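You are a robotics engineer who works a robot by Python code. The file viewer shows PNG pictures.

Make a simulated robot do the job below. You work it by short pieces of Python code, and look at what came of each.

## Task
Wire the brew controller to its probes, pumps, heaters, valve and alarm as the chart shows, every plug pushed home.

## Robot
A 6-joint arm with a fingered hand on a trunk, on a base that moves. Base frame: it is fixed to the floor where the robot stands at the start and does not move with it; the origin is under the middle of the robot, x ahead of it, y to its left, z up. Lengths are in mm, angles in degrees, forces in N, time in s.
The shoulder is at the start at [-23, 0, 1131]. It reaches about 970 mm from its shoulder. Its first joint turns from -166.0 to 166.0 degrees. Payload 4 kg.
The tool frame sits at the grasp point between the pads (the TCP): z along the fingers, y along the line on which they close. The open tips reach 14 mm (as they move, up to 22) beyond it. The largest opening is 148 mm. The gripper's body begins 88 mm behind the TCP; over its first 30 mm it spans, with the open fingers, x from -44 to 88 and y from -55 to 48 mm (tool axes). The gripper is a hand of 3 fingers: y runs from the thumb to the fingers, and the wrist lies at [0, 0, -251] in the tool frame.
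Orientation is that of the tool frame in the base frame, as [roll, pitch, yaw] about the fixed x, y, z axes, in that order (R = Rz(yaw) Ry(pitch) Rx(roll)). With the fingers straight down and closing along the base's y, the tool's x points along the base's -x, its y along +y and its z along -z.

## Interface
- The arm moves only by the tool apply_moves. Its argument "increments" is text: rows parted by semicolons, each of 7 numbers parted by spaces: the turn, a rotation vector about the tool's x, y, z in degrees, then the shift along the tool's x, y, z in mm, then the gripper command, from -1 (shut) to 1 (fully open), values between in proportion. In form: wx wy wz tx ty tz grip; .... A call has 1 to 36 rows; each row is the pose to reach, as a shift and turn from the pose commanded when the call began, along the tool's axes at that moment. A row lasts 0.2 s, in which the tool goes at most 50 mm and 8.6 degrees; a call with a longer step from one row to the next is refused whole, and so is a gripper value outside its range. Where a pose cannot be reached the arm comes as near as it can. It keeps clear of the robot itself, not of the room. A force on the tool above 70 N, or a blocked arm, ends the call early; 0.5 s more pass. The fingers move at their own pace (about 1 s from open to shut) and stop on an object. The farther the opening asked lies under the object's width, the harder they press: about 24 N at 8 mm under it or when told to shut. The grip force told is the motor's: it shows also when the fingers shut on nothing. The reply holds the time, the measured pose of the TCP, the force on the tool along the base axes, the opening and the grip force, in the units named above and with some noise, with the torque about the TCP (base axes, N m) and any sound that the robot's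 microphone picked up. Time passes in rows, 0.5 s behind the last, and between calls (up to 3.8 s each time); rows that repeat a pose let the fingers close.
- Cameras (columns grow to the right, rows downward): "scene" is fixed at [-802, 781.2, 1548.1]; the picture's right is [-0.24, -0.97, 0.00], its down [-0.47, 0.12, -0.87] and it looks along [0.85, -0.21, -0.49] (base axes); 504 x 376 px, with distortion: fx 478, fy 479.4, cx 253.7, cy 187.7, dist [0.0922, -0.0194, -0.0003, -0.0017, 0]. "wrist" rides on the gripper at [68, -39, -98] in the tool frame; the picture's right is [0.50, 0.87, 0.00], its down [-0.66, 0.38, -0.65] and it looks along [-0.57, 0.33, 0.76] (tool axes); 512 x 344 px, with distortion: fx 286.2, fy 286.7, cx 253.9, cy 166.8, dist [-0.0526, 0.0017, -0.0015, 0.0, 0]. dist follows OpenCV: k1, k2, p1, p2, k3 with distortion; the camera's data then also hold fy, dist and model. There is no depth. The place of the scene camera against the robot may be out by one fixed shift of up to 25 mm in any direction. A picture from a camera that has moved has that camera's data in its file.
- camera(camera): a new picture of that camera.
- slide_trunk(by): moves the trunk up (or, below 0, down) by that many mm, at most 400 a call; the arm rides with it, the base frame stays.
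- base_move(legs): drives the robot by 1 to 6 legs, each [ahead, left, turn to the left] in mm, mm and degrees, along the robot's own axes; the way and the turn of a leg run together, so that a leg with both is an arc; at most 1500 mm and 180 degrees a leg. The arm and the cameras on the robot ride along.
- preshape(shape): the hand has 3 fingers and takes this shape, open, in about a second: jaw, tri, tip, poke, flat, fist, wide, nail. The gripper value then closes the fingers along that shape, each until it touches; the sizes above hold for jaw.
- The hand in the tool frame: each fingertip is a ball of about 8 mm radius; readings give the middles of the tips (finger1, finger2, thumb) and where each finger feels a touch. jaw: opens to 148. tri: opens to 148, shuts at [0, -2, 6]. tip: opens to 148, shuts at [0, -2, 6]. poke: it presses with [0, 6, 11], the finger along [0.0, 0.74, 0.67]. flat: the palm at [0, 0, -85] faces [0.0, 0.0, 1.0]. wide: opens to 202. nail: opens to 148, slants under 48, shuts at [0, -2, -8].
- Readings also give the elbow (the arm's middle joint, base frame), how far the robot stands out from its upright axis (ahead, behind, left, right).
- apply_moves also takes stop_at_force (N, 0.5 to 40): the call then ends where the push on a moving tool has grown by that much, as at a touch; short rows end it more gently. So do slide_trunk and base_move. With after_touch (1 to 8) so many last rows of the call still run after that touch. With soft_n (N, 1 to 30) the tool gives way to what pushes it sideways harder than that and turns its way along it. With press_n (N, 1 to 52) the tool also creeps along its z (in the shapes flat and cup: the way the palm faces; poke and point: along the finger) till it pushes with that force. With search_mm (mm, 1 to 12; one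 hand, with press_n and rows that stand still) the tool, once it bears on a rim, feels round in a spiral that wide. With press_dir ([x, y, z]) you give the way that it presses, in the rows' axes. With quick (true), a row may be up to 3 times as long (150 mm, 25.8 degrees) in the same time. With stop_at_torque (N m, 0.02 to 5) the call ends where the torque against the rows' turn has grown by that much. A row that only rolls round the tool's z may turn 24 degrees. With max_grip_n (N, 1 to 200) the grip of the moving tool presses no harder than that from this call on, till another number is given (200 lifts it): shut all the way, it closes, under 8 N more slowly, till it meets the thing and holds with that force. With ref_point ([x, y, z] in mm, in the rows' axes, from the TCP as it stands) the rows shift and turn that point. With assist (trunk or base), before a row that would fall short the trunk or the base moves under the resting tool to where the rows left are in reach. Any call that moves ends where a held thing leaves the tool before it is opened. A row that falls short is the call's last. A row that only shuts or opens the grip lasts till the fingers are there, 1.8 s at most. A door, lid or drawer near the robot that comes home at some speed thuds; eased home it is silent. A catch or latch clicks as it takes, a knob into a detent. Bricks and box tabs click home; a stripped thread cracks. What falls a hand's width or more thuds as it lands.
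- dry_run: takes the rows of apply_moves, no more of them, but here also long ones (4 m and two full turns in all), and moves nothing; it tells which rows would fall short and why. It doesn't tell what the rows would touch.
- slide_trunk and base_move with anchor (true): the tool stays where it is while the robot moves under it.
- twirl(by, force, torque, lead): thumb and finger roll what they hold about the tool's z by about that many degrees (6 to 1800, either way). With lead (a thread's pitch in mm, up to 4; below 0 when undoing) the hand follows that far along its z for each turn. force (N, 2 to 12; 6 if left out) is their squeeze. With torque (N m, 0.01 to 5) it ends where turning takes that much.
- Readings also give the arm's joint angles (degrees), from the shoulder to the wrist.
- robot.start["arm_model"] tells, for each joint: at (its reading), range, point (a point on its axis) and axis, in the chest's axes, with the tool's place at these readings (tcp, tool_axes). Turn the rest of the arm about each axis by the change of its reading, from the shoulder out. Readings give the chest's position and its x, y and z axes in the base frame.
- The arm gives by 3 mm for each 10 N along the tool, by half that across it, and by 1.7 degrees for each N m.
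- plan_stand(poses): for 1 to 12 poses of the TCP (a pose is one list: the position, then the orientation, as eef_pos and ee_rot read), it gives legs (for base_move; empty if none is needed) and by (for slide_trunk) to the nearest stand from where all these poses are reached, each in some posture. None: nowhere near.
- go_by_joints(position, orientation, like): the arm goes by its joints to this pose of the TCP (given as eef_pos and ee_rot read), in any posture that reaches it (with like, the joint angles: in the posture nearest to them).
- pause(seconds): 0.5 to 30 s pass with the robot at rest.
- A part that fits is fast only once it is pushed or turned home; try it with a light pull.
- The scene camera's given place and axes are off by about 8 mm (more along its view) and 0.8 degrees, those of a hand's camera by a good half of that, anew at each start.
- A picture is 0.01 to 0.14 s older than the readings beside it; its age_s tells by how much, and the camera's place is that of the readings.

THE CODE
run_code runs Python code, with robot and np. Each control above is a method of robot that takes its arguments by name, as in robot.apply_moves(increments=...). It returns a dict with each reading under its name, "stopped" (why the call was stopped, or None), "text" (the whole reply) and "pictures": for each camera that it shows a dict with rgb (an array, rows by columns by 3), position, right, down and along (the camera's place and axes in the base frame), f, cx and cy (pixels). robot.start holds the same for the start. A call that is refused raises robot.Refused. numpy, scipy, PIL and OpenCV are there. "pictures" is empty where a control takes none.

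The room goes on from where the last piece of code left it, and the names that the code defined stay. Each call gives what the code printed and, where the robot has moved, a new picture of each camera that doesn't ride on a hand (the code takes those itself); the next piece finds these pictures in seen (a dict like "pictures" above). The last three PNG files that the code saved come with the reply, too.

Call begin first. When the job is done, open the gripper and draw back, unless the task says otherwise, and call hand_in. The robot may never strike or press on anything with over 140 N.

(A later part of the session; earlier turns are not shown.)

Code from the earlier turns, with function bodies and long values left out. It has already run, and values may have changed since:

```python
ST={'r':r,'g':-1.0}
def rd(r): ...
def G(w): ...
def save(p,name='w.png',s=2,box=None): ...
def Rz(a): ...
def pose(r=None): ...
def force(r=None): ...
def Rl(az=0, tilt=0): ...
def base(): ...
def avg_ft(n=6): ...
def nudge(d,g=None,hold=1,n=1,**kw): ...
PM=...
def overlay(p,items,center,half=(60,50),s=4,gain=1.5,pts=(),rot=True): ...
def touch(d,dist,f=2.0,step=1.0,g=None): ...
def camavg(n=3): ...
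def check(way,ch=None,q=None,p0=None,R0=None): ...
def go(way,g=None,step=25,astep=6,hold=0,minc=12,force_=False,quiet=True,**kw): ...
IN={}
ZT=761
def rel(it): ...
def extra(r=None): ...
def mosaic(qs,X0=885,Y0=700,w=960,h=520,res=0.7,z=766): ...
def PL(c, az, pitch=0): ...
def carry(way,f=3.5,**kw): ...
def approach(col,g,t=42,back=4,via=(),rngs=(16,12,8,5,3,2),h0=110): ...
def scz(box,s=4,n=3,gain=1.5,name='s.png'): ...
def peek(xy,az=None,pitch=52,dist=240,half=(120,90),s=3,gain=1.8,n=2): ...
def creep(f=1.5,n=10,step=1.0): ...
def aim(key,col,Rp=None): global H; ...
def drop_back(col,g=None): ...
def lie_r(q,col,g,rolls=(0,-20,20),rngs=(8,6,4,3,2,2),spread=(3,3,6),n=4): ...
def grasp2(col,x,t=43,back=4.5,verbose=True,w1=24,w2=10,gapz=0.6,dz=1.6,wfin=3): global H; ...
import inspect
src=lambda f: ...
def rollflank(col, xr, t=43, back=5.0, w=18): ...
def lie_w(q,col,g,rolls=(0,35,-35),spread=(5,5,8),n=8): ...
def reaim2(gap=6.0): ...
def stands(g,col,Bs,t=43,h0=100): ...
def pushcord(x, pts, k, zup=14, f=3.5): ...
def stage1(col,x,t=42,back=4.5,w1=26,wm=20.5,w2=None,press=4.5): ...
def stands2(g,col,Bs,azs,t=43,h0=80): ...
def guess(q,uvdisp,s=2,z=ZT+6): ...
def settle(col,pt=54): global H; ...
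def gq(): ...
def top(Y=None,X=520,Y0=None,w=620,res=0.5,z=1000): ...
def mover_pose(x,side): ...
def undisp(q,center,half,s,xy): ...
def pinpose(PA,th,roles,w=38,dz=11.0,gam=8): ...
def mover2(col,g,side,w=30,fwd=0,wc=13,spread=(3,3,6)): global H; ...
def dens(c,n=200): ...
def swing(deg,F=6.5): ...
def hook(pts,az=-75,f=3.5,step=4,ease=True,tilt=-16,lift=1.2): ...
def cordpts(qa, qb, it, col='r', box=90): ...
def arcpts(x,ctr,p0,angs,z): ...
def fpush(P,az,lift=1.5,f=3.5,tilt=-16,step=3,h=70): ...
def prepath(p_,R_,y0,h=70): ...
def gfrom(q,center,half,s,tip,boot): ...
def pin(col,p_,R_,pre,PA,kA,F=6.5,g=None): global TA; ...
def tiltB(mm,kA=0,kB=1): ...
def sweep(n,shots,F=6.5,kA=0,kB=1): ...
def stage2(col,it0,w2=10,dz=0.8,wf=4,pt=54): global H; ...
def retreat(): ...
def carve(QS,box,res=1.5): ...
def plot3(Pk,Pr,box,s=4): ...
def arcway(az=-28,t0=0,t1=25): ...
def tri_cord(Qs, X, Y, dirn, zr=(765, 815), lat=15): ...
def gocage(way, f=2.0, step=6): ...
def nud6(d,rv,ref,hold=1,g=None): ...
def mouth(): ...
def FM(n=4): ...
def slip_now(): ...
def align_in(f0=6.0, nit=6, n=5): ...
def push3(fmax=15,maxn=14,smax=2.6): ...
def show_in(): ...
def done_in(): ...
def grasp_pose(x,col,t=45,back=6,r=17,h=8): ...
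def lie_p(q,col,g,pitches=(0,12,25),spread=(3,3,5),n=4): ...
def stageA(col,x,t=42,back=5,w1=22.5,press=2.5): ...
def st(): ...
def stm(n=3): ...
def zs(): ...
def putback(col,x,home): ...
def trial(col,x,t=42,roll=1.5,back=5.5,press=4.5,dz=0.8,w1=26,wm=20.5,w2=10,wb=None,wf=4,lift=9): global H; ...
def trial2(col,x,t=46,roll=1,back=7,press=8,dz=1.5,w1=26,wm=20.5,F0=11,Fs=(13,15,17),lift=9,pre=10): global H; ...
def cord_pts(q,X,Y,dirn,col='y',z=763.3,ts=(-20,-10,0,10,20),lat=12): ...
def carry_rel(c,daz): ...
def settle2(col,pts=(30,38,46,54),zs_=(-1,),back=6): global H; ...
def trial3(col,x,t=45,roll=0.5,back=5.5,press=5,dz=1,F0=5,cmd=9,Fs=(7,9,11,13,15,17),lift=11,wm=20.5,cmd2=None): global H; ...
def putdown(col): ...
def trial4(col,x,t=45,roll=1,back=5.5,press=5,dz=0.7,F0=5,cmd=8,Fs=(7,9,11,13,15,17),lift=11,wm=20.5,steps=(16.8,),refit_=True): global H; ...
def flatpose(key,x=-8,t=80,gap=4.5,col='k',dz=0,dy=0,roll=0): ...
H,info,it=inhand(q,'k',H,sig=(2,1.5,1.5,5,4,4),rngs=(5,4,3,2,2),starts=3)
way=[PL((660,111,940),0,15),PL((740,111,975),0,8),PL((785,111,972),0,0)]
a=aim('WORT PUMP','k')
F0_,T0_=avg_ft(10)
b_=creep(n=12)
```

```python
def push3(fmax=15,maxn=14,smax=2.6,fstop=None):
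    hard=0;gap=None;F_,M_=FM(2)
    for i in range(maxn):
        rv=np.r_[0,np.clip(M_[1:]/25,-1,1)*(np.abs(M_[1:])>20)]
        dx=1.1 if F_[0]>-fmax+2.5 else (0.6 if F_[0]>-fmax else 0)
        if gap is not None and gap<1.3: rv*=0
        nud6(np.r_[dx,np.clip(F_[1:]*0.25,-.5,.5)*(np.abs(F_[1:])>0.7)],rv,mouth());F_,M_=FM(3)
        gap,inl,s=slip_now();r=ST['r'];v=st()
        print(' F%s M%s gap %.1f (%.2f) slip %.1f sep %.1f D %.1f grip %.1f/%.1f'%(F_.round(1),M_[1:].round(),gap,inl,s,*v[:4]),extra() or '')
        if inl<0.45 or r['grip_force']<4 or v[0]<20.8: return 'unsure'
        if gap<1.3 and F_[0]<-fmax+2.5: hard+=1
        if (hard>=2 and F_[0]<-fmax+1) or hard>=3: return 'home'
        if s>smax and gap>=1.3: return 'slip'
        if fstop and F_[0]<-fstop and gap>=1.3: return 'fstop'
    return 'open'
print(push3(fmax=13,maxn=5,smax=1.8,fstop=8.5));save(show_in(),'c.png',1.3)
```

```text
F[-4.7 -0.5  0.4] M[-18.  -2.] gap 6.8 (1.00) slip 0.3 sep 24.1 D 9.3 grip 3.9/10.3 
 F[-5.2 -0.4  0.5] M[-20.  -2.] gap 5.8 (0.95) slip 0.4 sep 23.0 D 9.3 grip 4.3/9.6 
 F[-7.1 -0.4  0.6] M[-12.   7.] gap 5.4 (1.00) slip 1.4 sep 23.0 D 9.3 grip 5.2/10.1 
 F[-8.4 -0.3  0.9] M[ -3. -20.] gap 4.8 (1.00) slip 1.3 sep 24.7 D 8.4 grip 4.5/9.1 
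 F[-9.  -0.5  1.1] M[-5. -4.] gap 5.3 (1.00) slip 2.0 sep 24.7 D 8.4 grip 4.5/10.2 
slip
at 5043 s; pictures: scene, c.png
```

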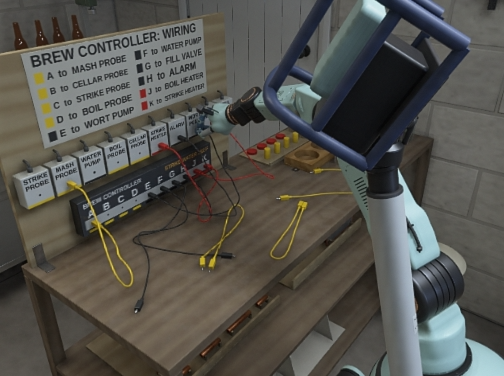

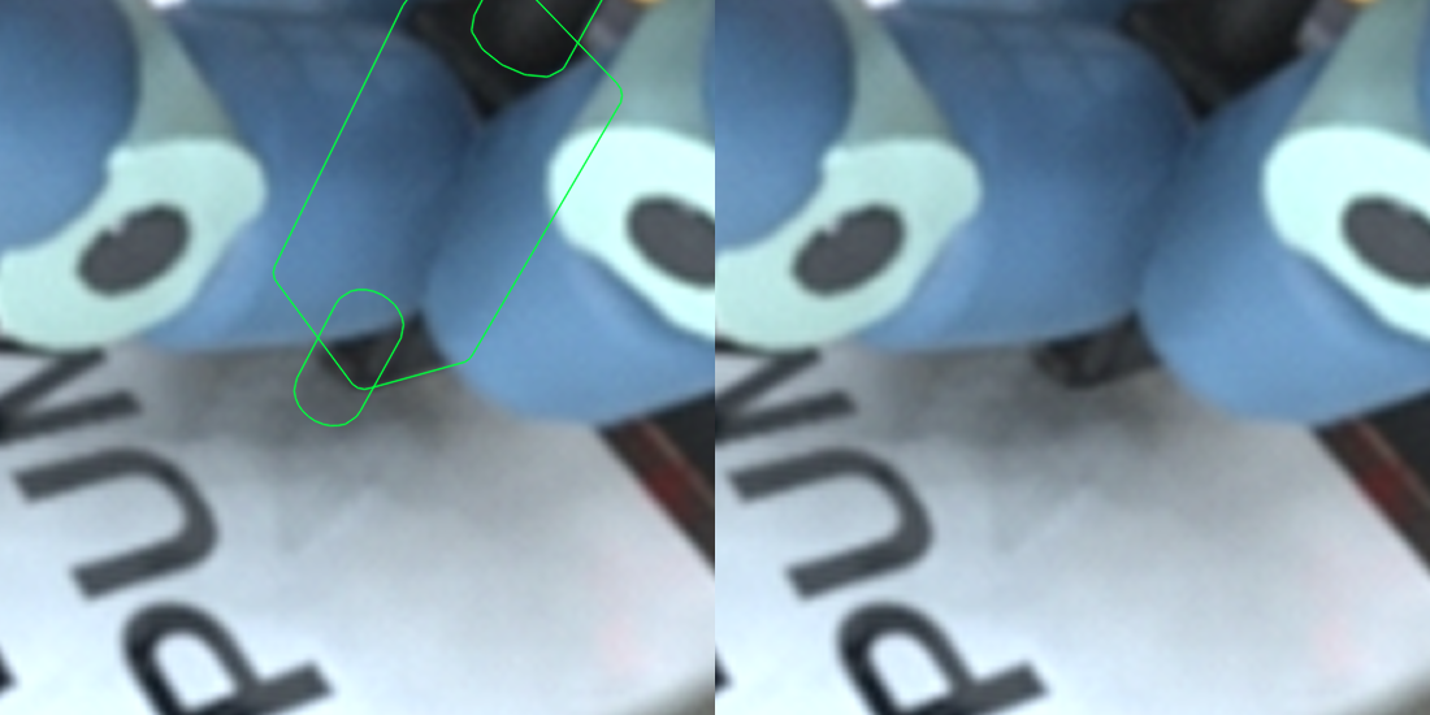

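```python
for i in range(7):
    nudge([-0.9,0,0],hold=1);F_,M_=FM(3);gap,inl,s=slip_now()
    print(F_.round(1),M_.round(),'gap %.1f (%.2f) slip %.1f'%(gap,inl,s),np.round(st(),1))
    if F_[0]>1.8 or gap>6.3: break
save(show_in(),'c.png',1.3)
```

```text
[-7.7 -0.2  0.9] [-12.  -0. -17.] gap 4.7 (1.00) slip 1.5 [24.7  7.2  5.1  9.9  3. ]
[-6.2 -0.8  0.7] [-25. -19.   9.] gap 4.3 (1.00) slip 0.9 [24.7  6.4  4.6  9.6  3. ]
[-4.1 -0.6  0.5] [ 9.  5. -2.] gap 4.9 (1.00) slip 1.2 [24.7  6.4  4.8  9.4  3. ]
[-1.1 -0.3  0.4] [26. 23.  1.] gap 3.6 (1.00) slip 0.6 [24.7  7.6  4.5 10.   3. ]
[-0.3 -0.3  0.1] [ 15.  -7. -13.] gap 3.4 (1.00) slip 0.2 [23.9  8.1  4.4 10.2  3. ]
[ 2.3 -0.6 -0.3] [ 0. -6.  9.] gap 4.4 (0.95) slip -0.3 [23.2  8.7  3.8 10.3  3. ]
at 5057 s; pictures: scene, c.png
```

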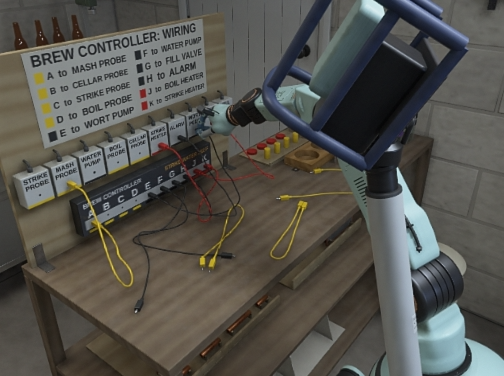

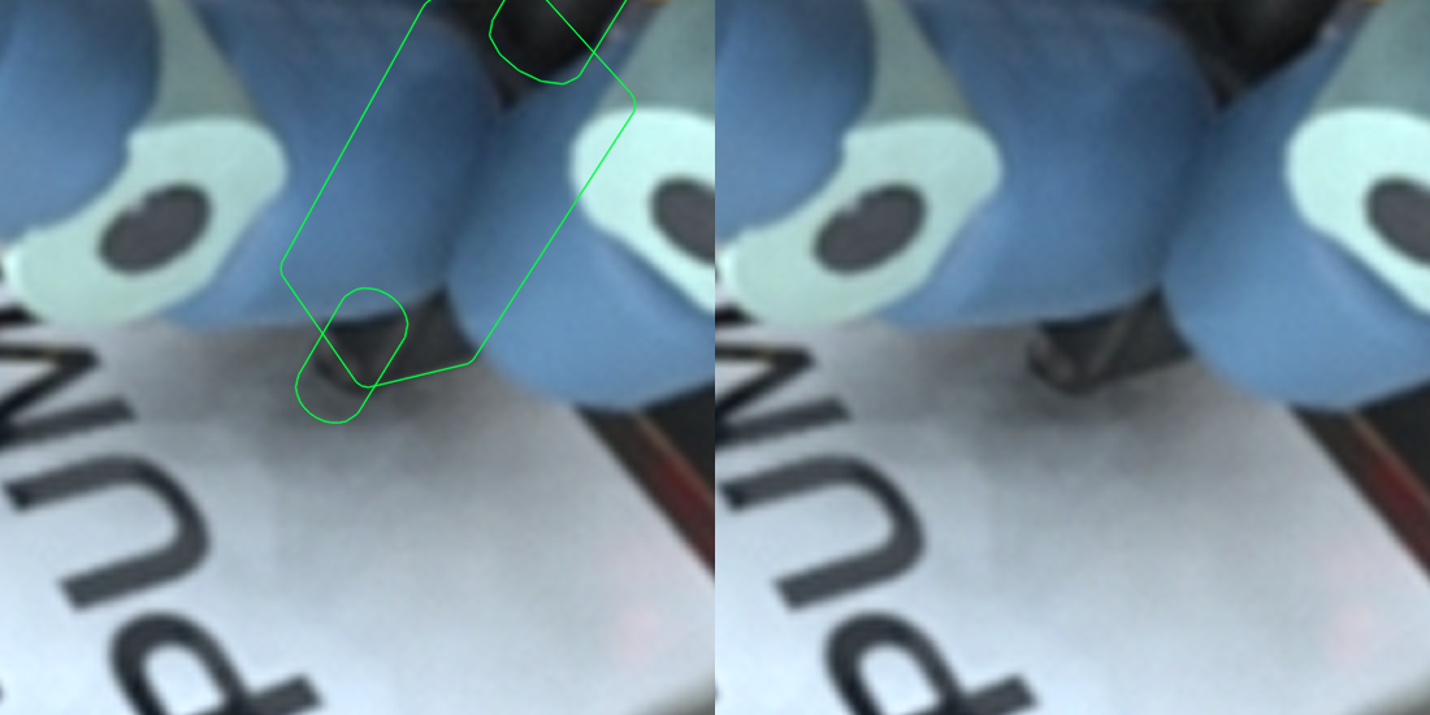

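```python
def push3(fmax=15,maxn=14,smax=1.3,fstop=None):
    hard=0;gap=None;F_,M_=FM(2);ns=0
    for i in range(maxn):
        rv=np.r_[0,np.clip(M_[1:]/25,-1,1)*(np.abs(M_[1:])>25)]
        dx=1.6 if F_[0]>-6 else (1.0 if F_[0]>-fmax+2.5 else (0.6 if F_[0]>-fmax else 0))
        if gap is not None and gap<1.6: rv*=0
        nud6(np.r_[dx,np.clip(F_[1:]*0.25,-.5,.5)*(np.abs(F_[1:])>0.8)],rv,mouth());F_,M_=FM(3)
        gap,inl,s=slip_now();r=ST['r'];v=st();s+=0.18*F_[0];gap+=0.08*F_[0]
        print(' F%s M%s gap %.1f (%.2f) slip %.1f sep %.1f D %.1f grip %.1f/%.1f'%(F_.round(1),M_[1:].round(),gap,inl,s,*v[:4]),extra() or '')
        if inl<0.45 or r['grip_force']<4 or v[0]<20.8: return 'unsure'
        if gap<1.0 and F_[0]<-fmax+2.5: hard+=1
        if (hard>=2 and F_[0]<-fmax+1) or hard>=3: return 'home'
        if s>smax and gap>=1.0: return 'slip'
        if fstop and F_[0]<-fstop and gap>=1.0: return 'fstop'
    return 'open'
print(push3(fmax=13,maxn=14,fstop=13));save(show_in(),'c.png',1.3)
```

```text
F[-1.  -0.8 -0.5] M[-10.  32.] gap 4.1 (1.00) slip 0.1 sep 22.7 D 8.4 grip 4.3/10.0 
 F[-4.5  0.   0.1] M[-19.   2.] gap 4.0 (1.00) slip -0.1 sep 22.7 D 8.8 grip 4.2/10.3 
 F[-7.8  0.1  1. ] M[-2.  3.] gap 3.5 (1.00) slip 0.0 sep 24.0 D 8.1 grip 4.7/9.5 
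 F[-9.1  0.   1.1] M[-1. 27.] gap 2.9 (1.00) slip -0.0 sep 24.0 D 8.4 grip 4.9/9.3 
 F[-9.9  0.1  1. ] M[-2. -3.] gap 3.1 (1.00) slip 0.3 sep 24.0 D 8.4 grip 5.0/10.0 
 F[-7.9 -0.1  0.7] M[-15.   9.] gap 1.9 (1.00) slip 0.8 sep 24.0 D 7.2 grip 4.9/10.2 
 F[-8.4  0.1  0.6] M[-23.  -4.] gap 1.3 (0.94) slip 0.7 sep 24.0 D 7.2 grip 5.2/9.7 
 F[-8.7  0.2  0.4] M[-37. -18.] gap -0.2 (1.00) slip 0.3 sep 24.0 D 7.2 grip 5.2/9.9 
 F[-12.3   0.9   0.7] M[-35. -17.] gap -0.7 (0.90) slip -0.2 sep 22.2 D 6.9 grip 4.2/10.2 
 F[-11.9   0.7   0.6] M[-44.  -6.] gap -1.0 (1.00) slip 0.1 sep 22.0 D 7.0 grip 4.9/10.1 
 F[-13.    1.1   0.4] M[-20. -21.] gap -1.3 (0.89) slip 0.0 sep 22.0 D 7.3 grip 4.6/10.0 
home
at 5085 s; pictures: scene, c.png
```

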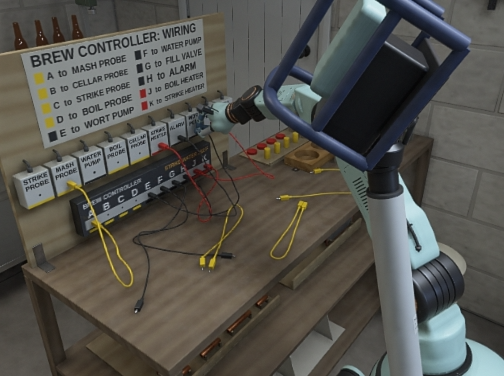

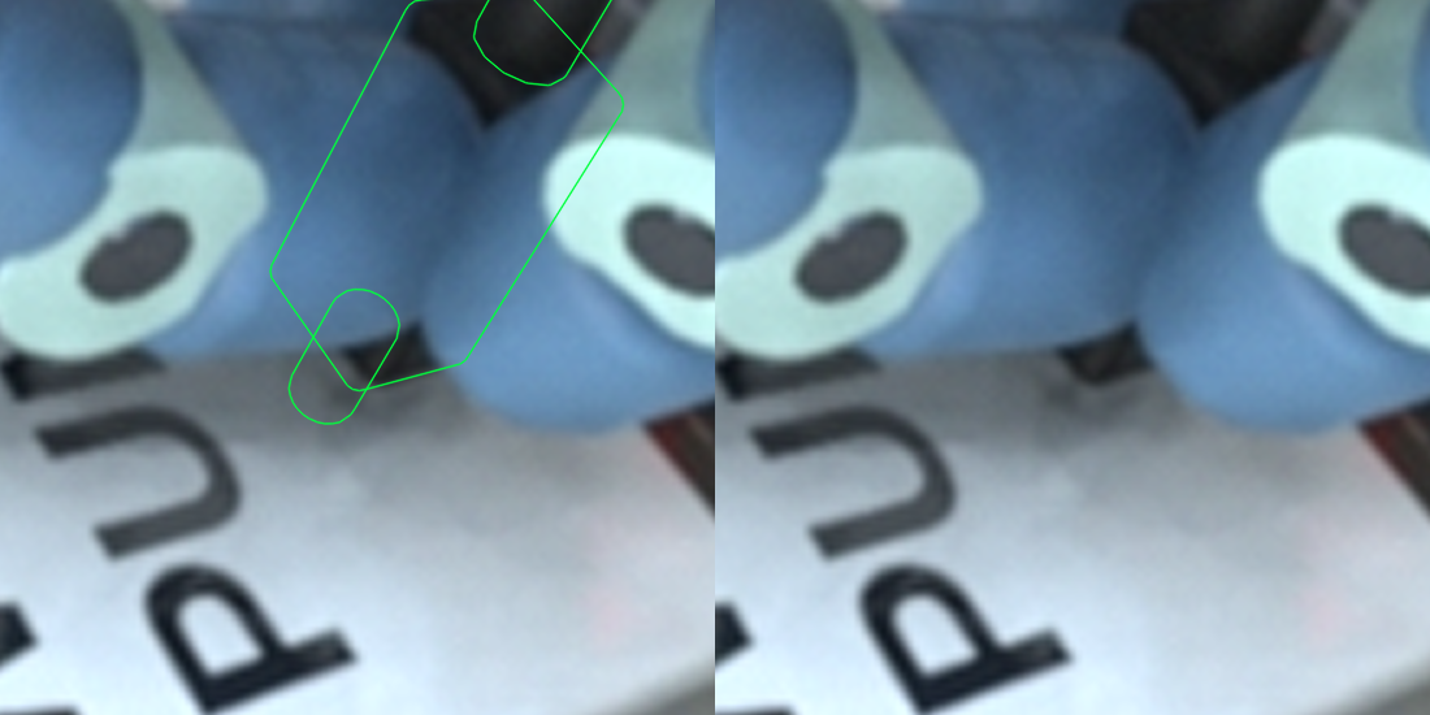

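```python
for i in range(2):
    nudge([0.7,0,0],hold=1);F_,M_=FM(3);gap,inl,s=slip_now();print(F_.round(1),'gap %.1f slip %.1f'%(gap,s+0.18*F_[0]))
    if F_[0]<-14.5: break
nudge([0,0,0],hold=0,max_grip_n=10)
done_in();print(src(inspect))
```

```text
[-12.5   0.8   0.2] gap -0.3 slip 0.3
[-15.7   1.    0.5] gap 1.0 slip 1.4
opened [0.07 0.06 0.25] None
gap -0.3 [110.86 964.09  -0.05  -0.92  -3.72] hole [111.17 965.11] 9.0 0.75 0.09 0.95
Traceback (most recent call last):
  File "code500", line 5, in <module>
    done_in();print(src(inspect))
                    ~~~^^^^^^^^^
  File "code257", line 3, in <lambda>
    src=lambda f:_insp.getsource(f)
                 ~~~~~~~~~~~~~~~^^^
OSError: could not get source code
at 5098 s; pictures: scene, w.png
```

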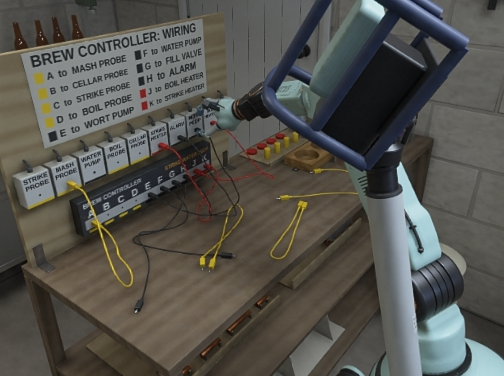

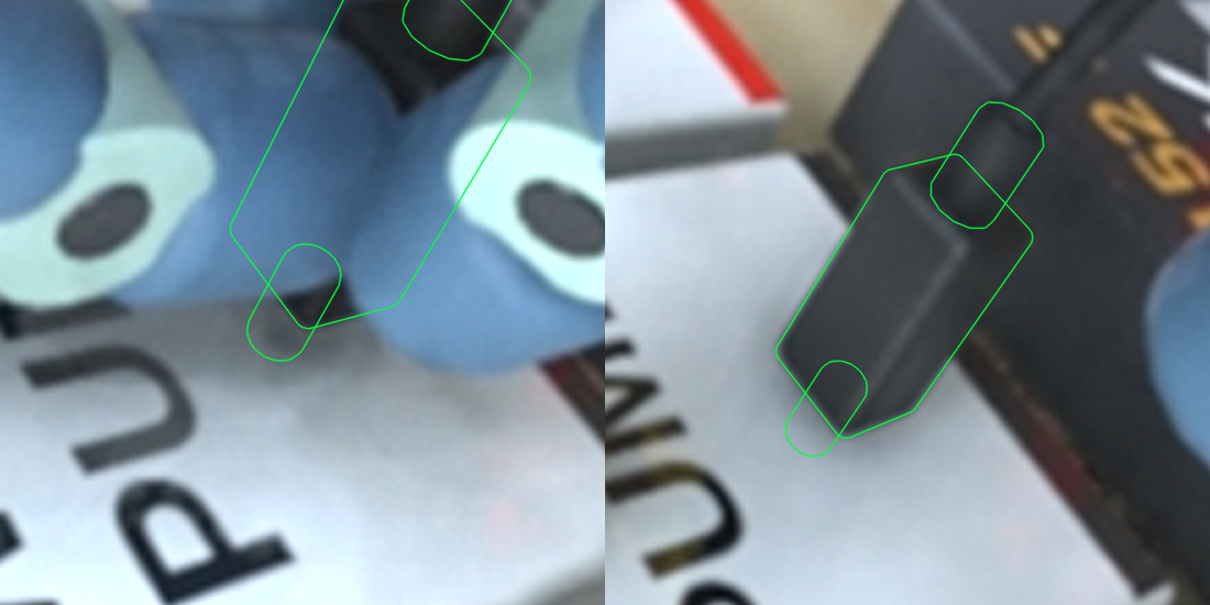

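```python
nudge([0,0,0],hold=0,max_grip_n=200)
retreat()
QS=[]
for P_,az,tl in (((540,200,960),0,-3),((540,380,960),0,-3),((450,380,930),0,-3),((450,180,930),0,-3)):
    go([(P_,Rl(az,tl))],g=1,step=35,hold=4);QS.append(camavg(2))
save(mosaic(QS,X0=850,Y0=600,w=640,h=470,res=0.45),'o.png',1)
scz((100,110,320,330),s=5,n=4,gain=1.7)
```

```text
at 5113 s; pictures: scene, o.png, s.png
```

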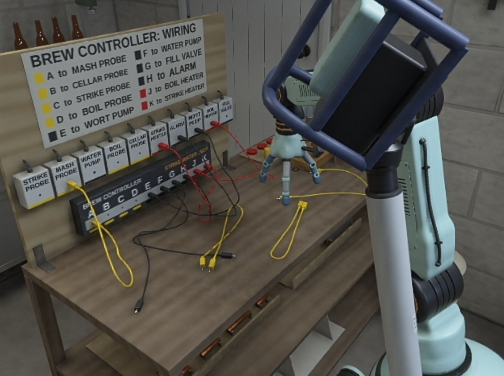

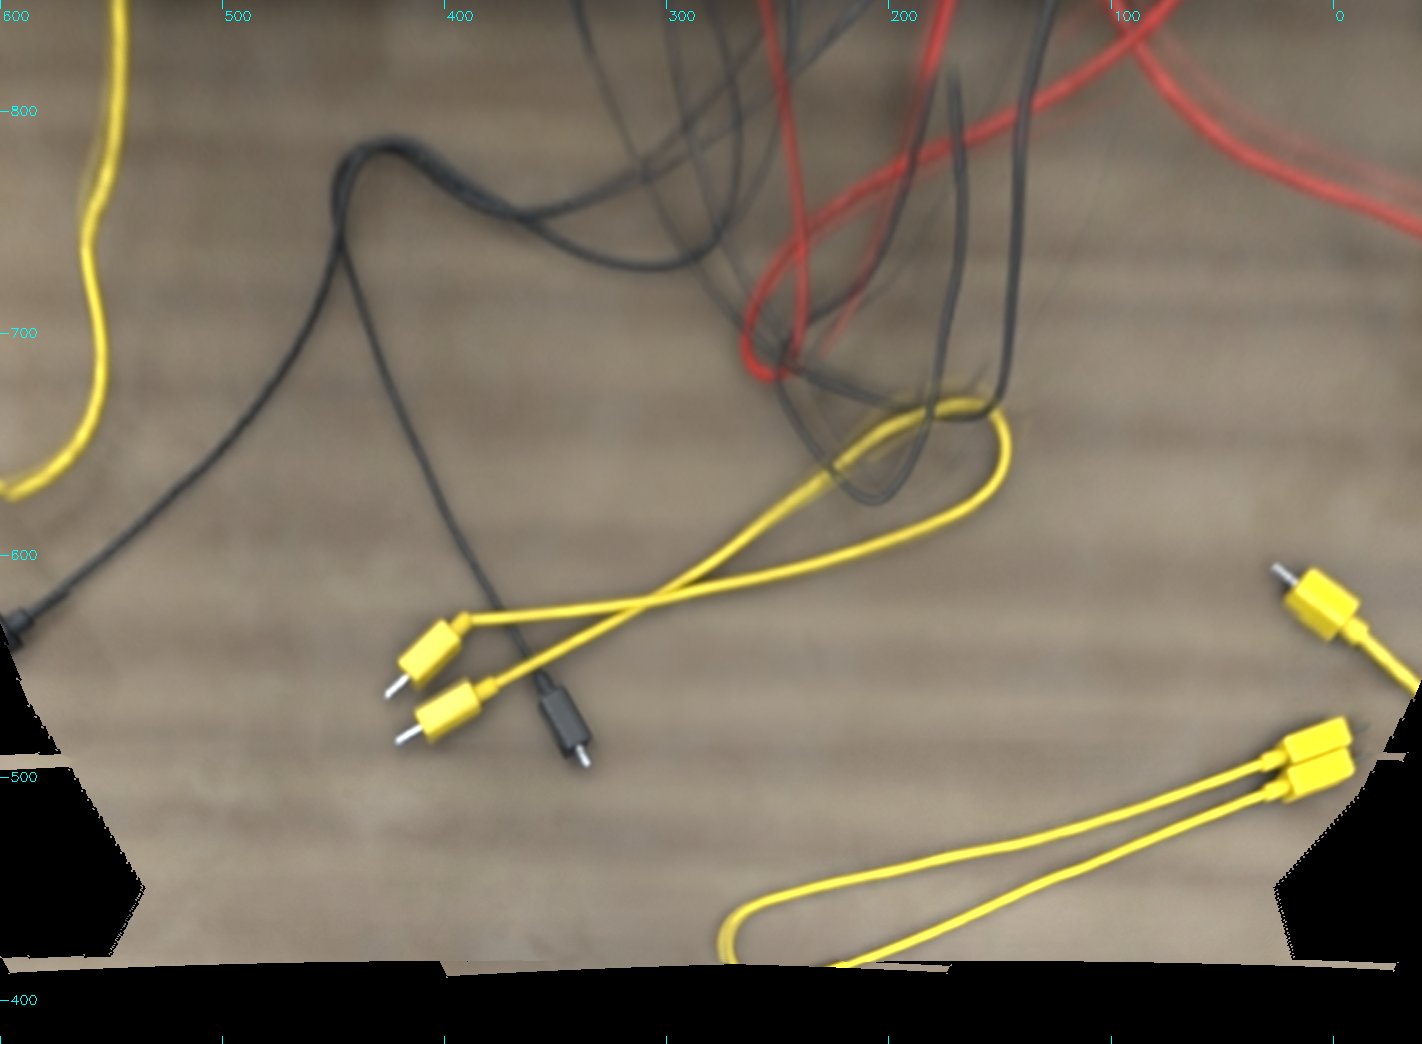

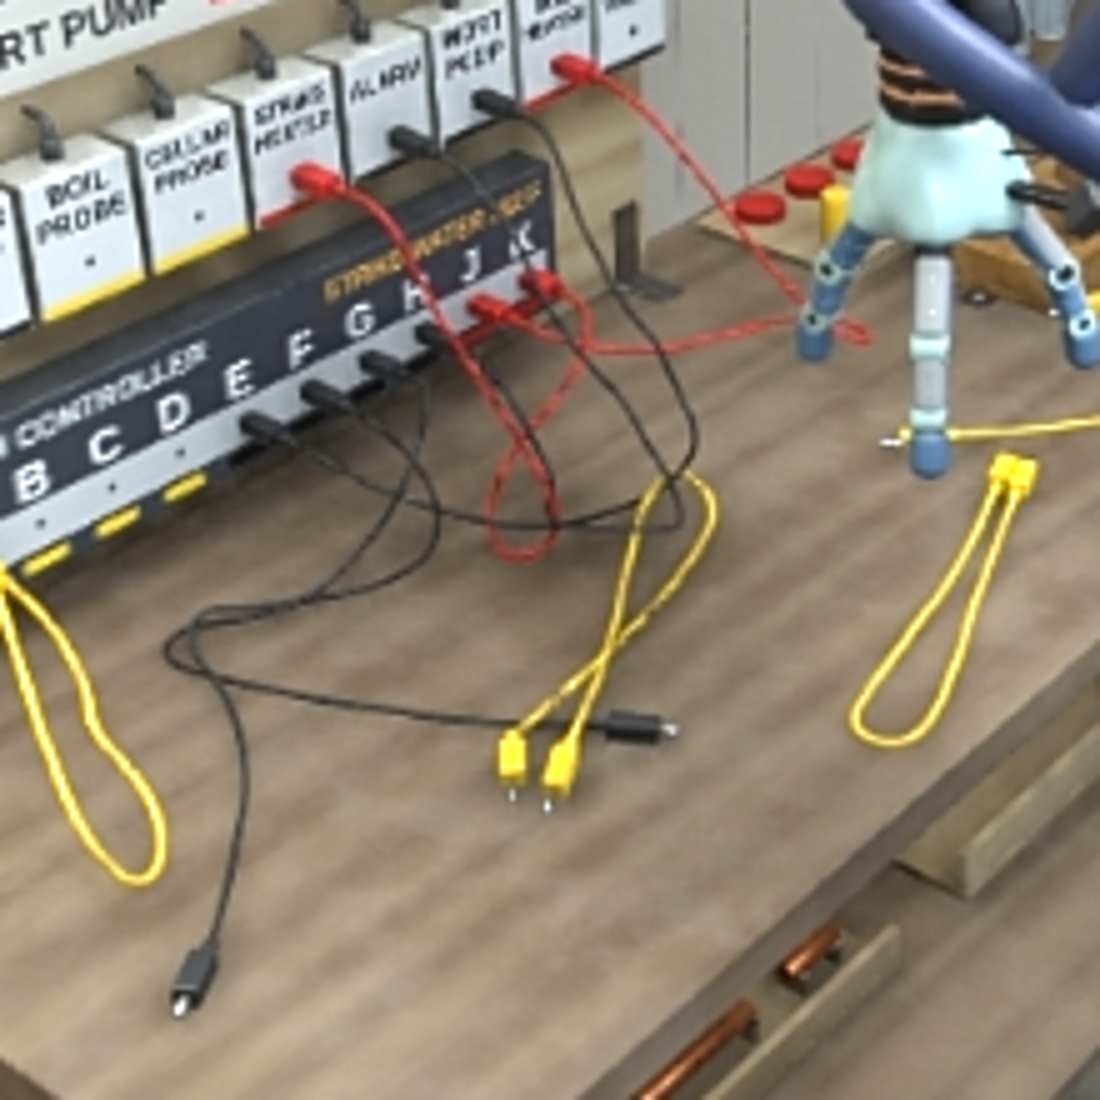

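```python
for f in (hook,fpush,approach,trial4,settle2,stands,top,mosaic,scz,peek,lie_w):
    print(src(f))
print(pose()[0], base())
```

```text
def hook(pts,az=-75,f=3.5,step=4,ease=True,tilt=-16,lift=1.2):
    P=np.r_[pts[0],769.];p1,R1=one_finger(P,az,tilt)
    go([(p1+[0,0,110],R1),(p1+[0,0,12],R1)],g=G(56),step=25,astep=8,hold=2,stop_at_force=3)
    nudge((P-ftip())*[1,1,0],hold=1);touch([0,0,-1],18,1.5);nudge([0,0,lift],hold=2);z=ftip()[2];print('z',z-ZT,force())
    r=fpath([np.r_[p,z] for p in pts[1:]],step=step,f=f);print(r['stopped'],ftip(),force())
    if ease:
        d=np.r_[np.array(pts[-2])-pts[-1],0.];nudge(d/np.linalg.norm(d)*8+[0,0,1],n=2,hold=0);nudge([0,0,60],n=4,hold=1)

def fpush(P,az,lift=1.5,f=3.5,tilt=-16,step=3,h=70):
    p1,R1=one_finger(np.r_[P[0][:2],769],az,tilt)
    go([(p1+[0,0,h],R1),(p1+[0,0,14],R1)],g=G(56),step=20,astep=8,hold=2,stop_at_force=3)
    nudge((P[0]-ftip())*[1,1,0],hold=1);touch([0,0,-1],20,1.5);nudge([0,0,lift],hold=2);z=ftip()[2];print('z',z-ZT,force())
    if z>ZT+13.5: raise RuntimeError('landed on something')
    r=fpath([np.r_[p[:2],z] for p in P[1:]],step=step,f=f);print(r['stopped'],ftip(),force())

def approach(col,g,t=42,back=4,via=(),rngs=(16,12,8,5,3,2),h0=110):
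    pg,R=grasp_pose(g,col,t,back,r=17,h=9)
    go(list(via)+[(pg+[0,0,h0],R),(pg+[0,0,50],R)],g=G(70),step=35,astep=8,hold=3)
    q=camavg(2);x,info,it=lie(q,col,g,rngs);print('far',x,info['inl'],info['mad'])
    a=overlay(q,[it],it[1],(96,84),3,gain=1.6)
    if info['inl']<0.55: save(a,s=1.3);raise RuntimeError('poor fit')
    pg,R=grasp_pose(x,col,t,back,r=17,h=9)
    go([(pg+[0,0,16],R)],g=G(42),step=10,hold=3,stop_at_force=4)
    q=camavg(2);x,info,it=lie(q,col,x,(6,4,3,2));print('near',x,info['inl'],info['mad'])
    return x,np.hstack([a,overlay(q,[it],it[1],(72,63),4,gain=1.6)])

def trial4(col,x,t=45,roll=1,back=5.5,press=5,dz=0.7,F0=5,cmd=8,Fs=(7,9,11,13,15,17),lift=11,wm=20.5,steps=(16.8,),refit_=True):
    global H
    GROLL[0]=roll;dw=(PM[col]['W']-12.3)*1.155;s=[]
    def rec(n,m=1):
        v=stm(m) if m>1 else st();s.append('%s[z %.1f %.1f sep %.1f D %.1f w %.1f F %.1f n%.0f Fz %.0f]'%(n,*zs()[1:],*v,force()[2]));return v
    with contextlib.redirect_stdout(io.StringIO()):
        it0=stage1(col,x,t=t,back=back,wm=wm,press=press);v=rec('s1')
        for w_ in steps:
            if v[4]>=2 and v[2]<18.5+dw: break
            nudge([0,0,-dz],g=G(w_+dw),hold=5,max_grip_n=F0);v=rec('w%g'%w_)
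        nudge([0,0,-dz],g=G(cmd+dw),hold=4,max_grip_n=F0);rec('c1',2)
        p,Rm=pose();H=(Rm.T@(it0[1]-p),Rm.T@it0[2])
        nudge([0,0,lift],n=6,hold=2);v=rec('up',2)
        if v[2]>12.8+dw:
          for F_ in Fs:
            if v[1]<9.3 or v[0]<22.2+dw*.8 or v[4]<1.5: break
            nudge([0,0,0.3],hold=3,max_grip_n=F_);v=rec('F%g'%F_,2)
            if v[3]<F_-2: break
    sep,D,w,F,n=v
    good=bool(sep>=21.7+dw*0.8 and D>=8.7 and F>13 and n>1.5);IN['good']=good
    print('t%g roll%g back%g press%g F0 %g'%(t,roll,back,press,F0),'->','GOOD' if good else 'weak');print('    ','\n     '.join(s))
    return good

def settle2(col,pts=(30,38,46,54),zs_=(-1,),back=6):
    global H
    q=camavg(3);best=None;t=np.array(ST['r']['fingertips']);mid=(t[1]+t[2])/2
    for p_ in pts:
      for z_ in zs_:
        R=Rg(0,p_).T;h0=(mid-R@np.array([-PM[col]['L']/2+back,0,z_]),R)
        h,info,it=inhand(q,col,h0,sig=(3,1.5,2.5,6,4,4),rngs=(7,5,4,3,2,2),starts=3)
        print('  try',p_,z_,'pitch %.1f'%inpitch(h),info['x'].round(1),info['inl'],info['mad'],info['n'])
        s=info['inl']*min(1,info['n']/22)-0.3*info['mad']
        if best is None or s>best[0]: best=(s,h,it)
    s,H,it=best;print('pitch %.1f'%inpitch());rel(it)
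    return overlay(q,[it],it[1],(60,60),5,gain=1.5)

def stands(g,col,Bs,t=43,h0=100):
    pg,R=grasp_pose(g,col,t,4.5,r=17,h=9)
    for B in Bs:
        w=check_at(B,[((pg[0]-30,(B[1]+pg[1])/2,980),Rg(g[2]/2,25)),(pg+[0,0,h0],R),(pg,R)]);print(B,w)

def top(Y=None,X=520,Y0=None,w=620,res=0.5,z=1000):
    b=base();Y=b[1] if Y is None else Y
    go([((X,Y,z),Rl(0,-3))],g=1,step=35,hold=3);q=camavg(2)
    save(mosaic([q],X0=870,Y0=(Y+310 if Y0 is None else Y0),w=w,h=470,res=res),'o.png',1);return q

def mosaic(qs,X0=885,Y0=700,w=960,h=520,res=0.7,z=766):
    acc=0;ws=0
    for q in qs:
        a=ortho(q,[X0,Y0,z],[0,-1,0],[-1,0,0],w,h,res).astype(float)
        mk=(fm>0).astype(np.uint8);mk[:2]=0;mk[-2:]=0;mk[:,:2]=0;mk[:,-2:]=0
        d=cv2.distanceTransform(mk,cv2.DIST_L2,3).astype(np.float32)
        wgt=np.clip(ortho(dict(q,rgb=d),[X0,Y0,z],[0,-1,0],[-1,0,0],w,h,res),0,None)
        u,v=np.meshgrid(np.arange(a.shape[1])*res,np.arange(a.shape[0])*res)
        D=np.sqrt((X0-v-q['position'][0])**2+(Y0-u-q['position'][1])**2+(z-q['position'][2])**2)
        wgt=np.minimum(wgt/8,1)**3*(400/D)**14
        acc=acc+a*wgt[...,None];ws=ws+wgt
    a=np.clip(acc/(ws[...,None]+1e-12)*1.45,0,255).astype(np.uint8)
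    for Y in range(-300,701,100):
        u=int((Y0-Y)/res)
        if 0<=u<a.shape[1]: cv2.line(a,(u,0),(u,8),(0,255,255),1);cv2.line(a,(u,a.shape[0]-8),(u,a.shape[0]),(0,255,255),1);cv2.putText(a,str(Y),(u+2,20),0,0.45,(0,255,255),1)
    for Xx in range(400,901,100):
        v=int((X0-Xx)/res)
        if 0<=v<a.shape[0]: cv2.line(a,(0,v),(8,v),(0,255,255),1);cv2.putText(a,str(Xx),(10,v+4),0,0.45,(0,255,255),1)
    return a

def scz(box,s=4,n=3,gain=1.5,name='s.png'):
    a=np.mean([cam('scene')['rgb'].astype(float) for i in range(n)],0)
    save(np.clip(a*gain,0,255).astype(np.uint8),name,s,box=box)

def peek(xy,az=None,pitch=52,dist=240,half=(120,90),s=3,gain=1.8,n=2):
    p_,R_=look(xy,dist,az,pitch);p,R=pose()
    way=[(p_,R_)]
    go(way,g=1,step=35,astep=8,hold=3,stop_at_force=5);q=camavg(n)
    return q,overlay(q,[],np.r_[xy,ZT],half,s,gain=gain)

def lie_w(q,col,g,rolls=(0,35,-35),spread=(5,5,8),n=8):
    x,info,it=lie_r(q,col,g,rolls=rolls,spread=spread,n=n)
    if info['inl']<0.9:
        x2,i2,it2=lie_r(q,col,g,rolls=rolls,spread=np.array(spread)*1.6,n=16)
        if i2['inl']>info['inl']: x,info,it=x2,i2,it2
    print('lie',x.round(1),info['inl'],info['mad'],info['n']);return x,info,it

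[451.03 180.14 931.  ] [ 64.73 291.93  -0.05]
at 5113 s; pictures: none, as the robot has not moved
```

```python
q=top(Y=350,X=520,w=560,res=0.5,z=1000)
scz((120,90,400,290),s=4)
```

```text
at 5115 s; pictures: scene, o.png, s.png
```

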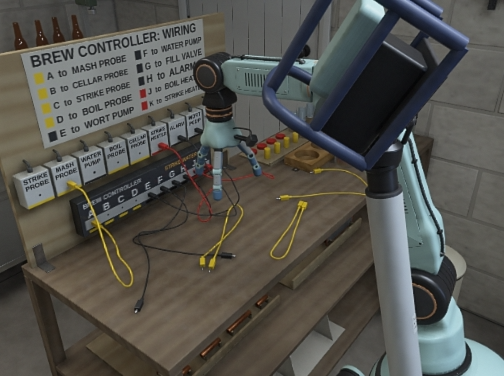

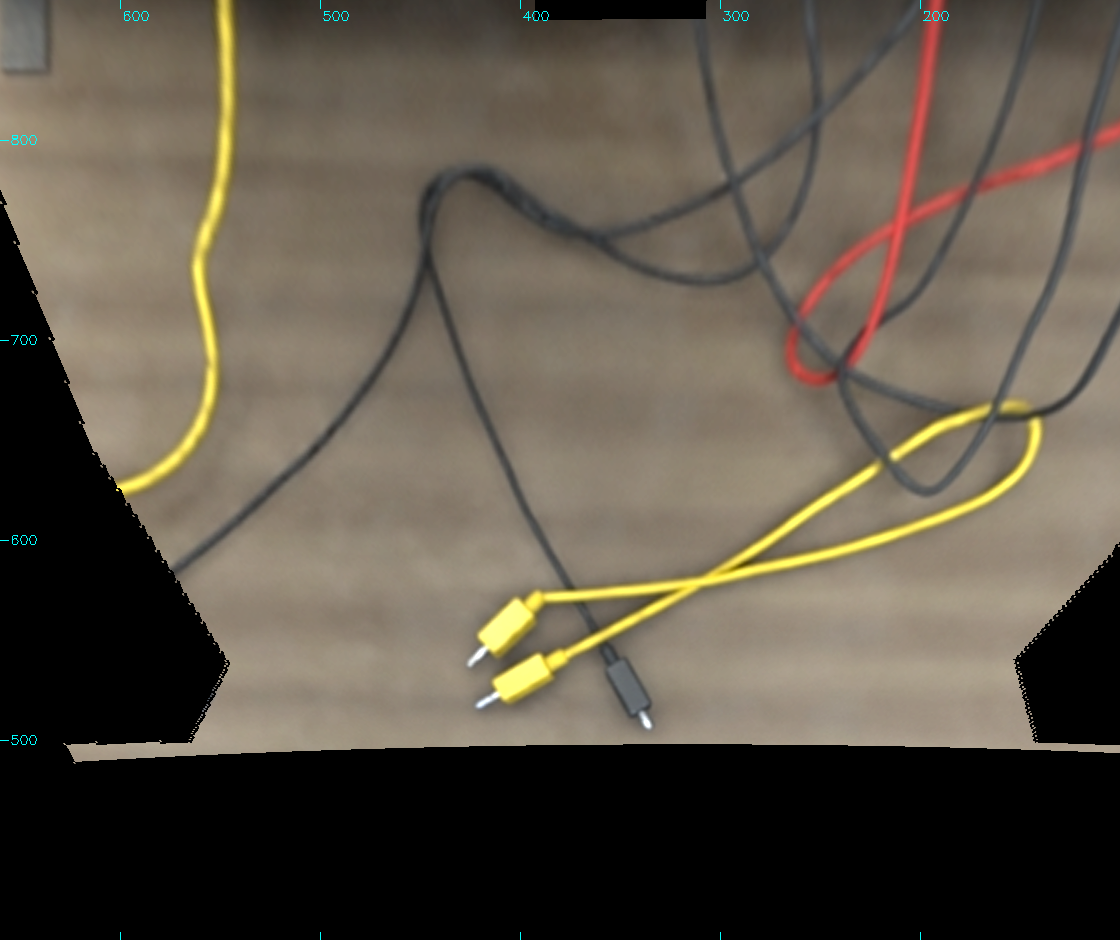

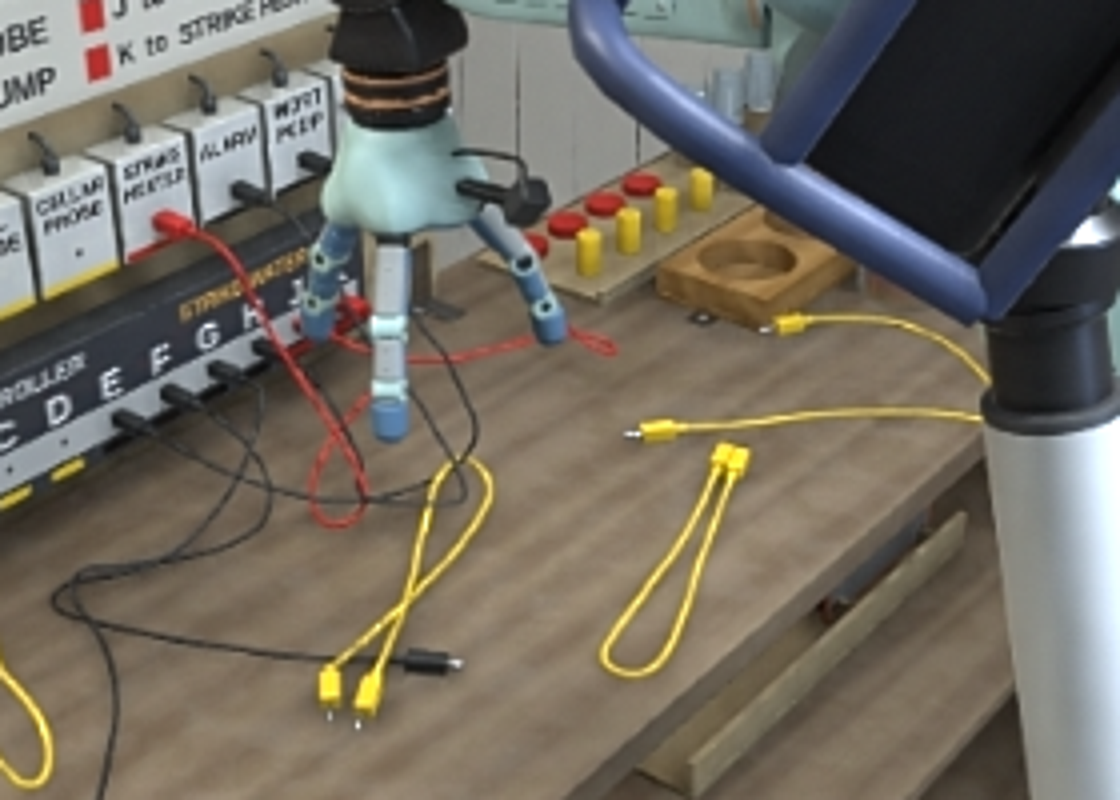

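```python
for w in (30,22,14):
    r=nudge([0,0,0],g=G(w),hold=5);print('tip',w,np.round(r['fingertips'],1).tolist(),r['grip_width'])
nudge([0,0,0],g=G(60),hold=4)
r=rd(robot.preshape(shape='nail'));ST['g']=1
ims=[]
for w in (60,46,34,24,18,12):
    r=nudge([0,0,0],g=G(w),hold=6);print('nail',w,np.round(r['fingertips'],1).tolist(),r['grip_width'],r['grip_force'])
    if w in(34,24,12): q=camavg(1);ims.append(overlay(q,[],q['tcp'],(100,90),2))
nudge([0,0,0],g=G(60),hold=4)
save(np.hstack(ims),'c.png',1)
```

```text
tip 30 [[20.5, 11.1, 5.2], [-19.5, 10.1, 5.6], [-0.2, -23.4, 6.0]] 30.8
tip 22 [[15.8, 9.5, 6.1], [-15.8, 9.5, 6.1], [-0.1, -19.3, 5.4]] 21.9
tip 14 [[13.5, 7.4, 5.9], [-13.2, 6.7, 6.2], [0.0, -14.9, 5.9]] 13.8
nail 60 [[32.3, 18.7, -1.4], [-32.6, 19.2, -0.9], [0.3, -37.7, -1.6]] 59.1 0.1
nail 46 [[26.9, 15.7, -9.9], [-27.3, 14.7, -7.7], [-0.5, -30.7, -7.8]] 47.8 0.0
nail 34 [[20.9, 11.7, -7.8], [-20.5, 12.6, -7.9], [0.2, -25.3, -8.2]] 32.1 0.1
nail 24 [[17.6, 10.0, -7.7], [-16.8, 9.5, -8.5], [0.2, -20.3, -7.9]] 22.6 0.0
nail 18 [[13.4, 8.6, -7.8], [-15.0, 9.0, -8.6], [-0.2, -16.8, -7.9]] 18.0 0.2
nail 12 [[12.2, 7.4, -7.8], [-12.5, 6.5, -7.5], [0.0, -13.7, -8.4]] 11.8 0.2
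at 5140 s; pictures: scene, c.png
```

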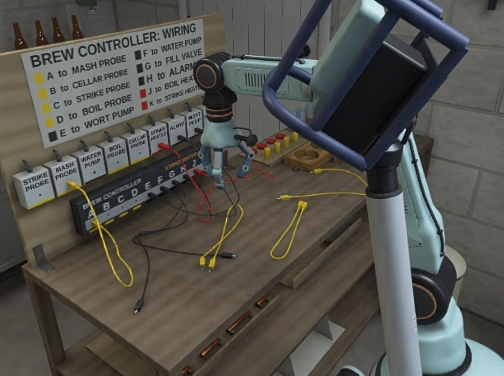

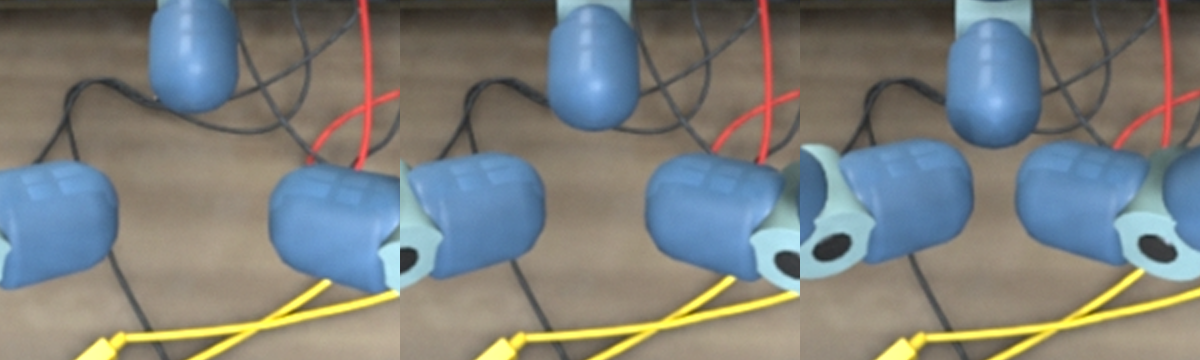

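```python
def nail_pose(x,side,z=0):
    th=x[2]+90*side;R=Rl(th+120,0);u=np.array([np.cos(np.radians(th)),np.sin(np.radians(th)),0])
    return np.array([x[0],x[1],ZT+z])-4.3*u,R
g=(525,346,-150)
pg,R=nail_pose(g,-1)
way=[((500,330,930),Rl(-60,0)),(pg+[0,0,120],R),(pg+[0,0,50],R)]
print(check(way))
go(way,g=G(60),step=30,astep=8,hold=3)
q=camavg(3);x,info,it=lie_w(q,'k',g,rolls=(0,),n=6)
save(overlay(q,[it],it[1],(130,110),3,gain=1.6),'c.png',1)
```

```text
{'air': 653, 'amber': 795, 'stout': 902, 'pale': 697, 'wheat': 594, 'panel': 257, 'table': 55, 'lim': 27, 'j6': 57, 'err': np.float64(0.2), 'q': array([ -7.,   8., 102.,  -2.,  57.,  68.])}
lie [ 527.8  347.  -150.6   -0.7] 1.0 0.11 68
at 5144 s; pictures: scene, c.png
```

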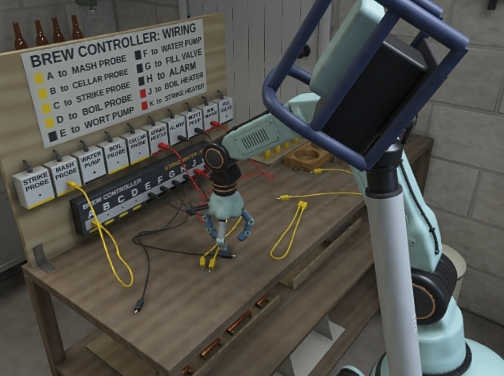

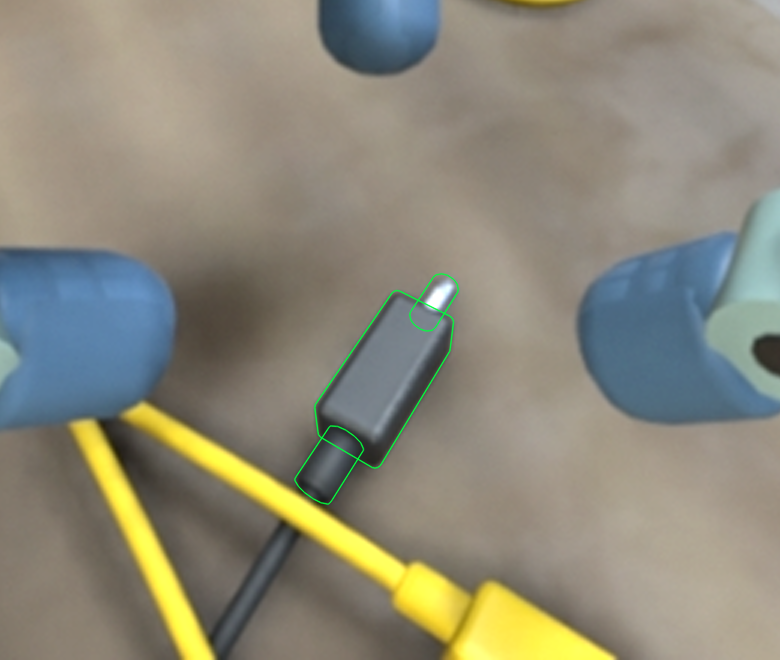

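```python
def nail_pick(col,x,side,w=24,fwd=0,F=5,lift=8):
    global H
    it=(PM[col],np.r_[x[:2],ZT+5.9],Rz(x[2]))
    pg,R=nail_pose(x,side);pg=pg+Rz(x[2])@np.array([fwd,0,0])
    go([(pg+[0,0,22],R)],g=G(w),step=10,hold=4,stop_at_force=3,max_grip_n=200)
    e=pg+[0,0,5]-pose()[0];nudge(e,n=4,hold=1,stop_at_force=2.5)
    touch([0,0,-1],10,1.5);rel(it)
    g=ST['g'];rd(robot.apply_moves(increments='; '.join(['0 0 0 0 0 0 %.3f'%g]*3),press_n=3));rel(it)
    ST['g']=-1;rd(robot.apply_moves(increments='; '.join(['0 0 0 0 0 0 -1']*3),press_n=3,max_grip_n=F));rel(it)
    p,Rm=pose();H=(Rm.T@(it[1]-p),Rm.T@it[2])
    r=nudge([0,0,lift],n=2,hold=2);print(r['stopped'],np.round(st(),1))
    q=camavg(2)
    return overlay(q,[(PM[col],q['tcp']+q['R']@H[0],q['R']@H[1])],q['tcp']+[0,0,4],(100,90),3,gain=1.6)
a=nail_pick('k',x[:3],-1)
save(a,'c.png',1.3)
```

```text
tips [array([-17.9,  14.2,   0.7]), array([15.8, 14. ,  1.6]), array([ -1. , -15.7,   0.8])] touch [None, None, None] F [ 0.31 -0.74  1.2 ] w 24.6 0.0
  tips [array([-18. ,  14.2,   0.5]), array([15.7, 14. ,  1.4]), array([ -1.1, -15.7,   0.6])] touch [None, None, None] F [0.57 0.24 1.79] w 24.4 0.0
  tips [array([-14.8,  12.4,   1.1]), array([10.3, 10.4,  2.4]), array([ -0. , -12.5,   1.9])] touch [array([-12.8,   5.9,   0.9]), array([10. ,  4.6,  3.3]), array([-0.9, -8.5,  0.7])] F [1.19 0.11 2.38] w 17.2 4.9
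None [26.3 22.8 16.9  4.4  3. ]
at 5153 s; pictures: scene, c.png
```

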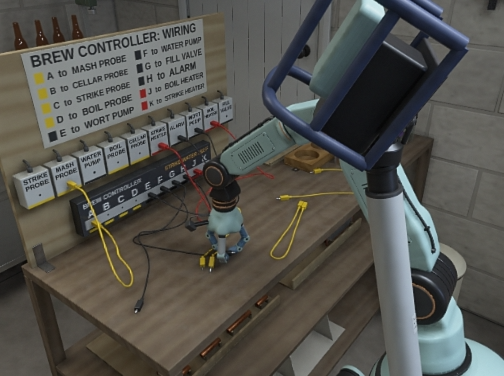

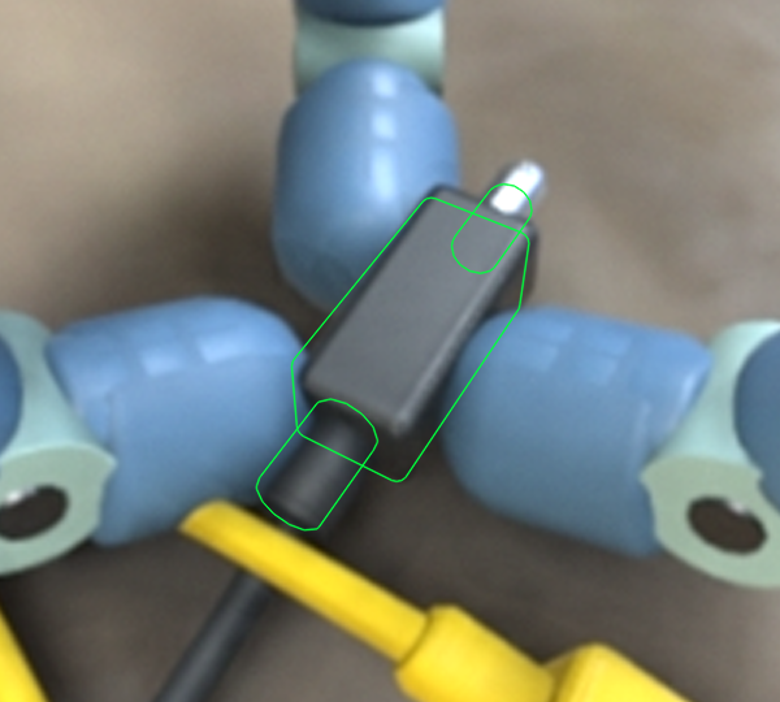

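```python
def nail_way(pts,side,z=10):
    return [nail_pose(p[:3],side,z=(p[3] if len(p)>3 else z)) for p in pts]
way=nail_way([(515,335,-145),(505,305,-125),(505,270,-105),(515,235,-85),(535,200,-68)],-1,z=10)
print(check(way))
r=go(way,step=8,astep=4,hold=2,stop_at_force=3);print(r['stopped'],force(),np.round(st(),1))
q=camavg(2);save(overlay(q,[],q['tcp'],(256,172),2,gain=1.6),'c.png',1)
scz((120,140,340,300),s=5)
```

```text
{'air': 512, 'amber': 651, 'stout': 762, 'pale': 551, 'wheat': 448, 'panel': 246, 'table': 15, 'lim': 38, 'j6': 49, 'err': np.float64(0.2), 'q': array([ 11.,  13., 101.,   3.,  53., -35.])}
None [ 0.03  0.07 -0.21] [26.3 22.8 16.8  5.3  3. ]
at 5160 s; pictures: scene, c.png, s.png
```

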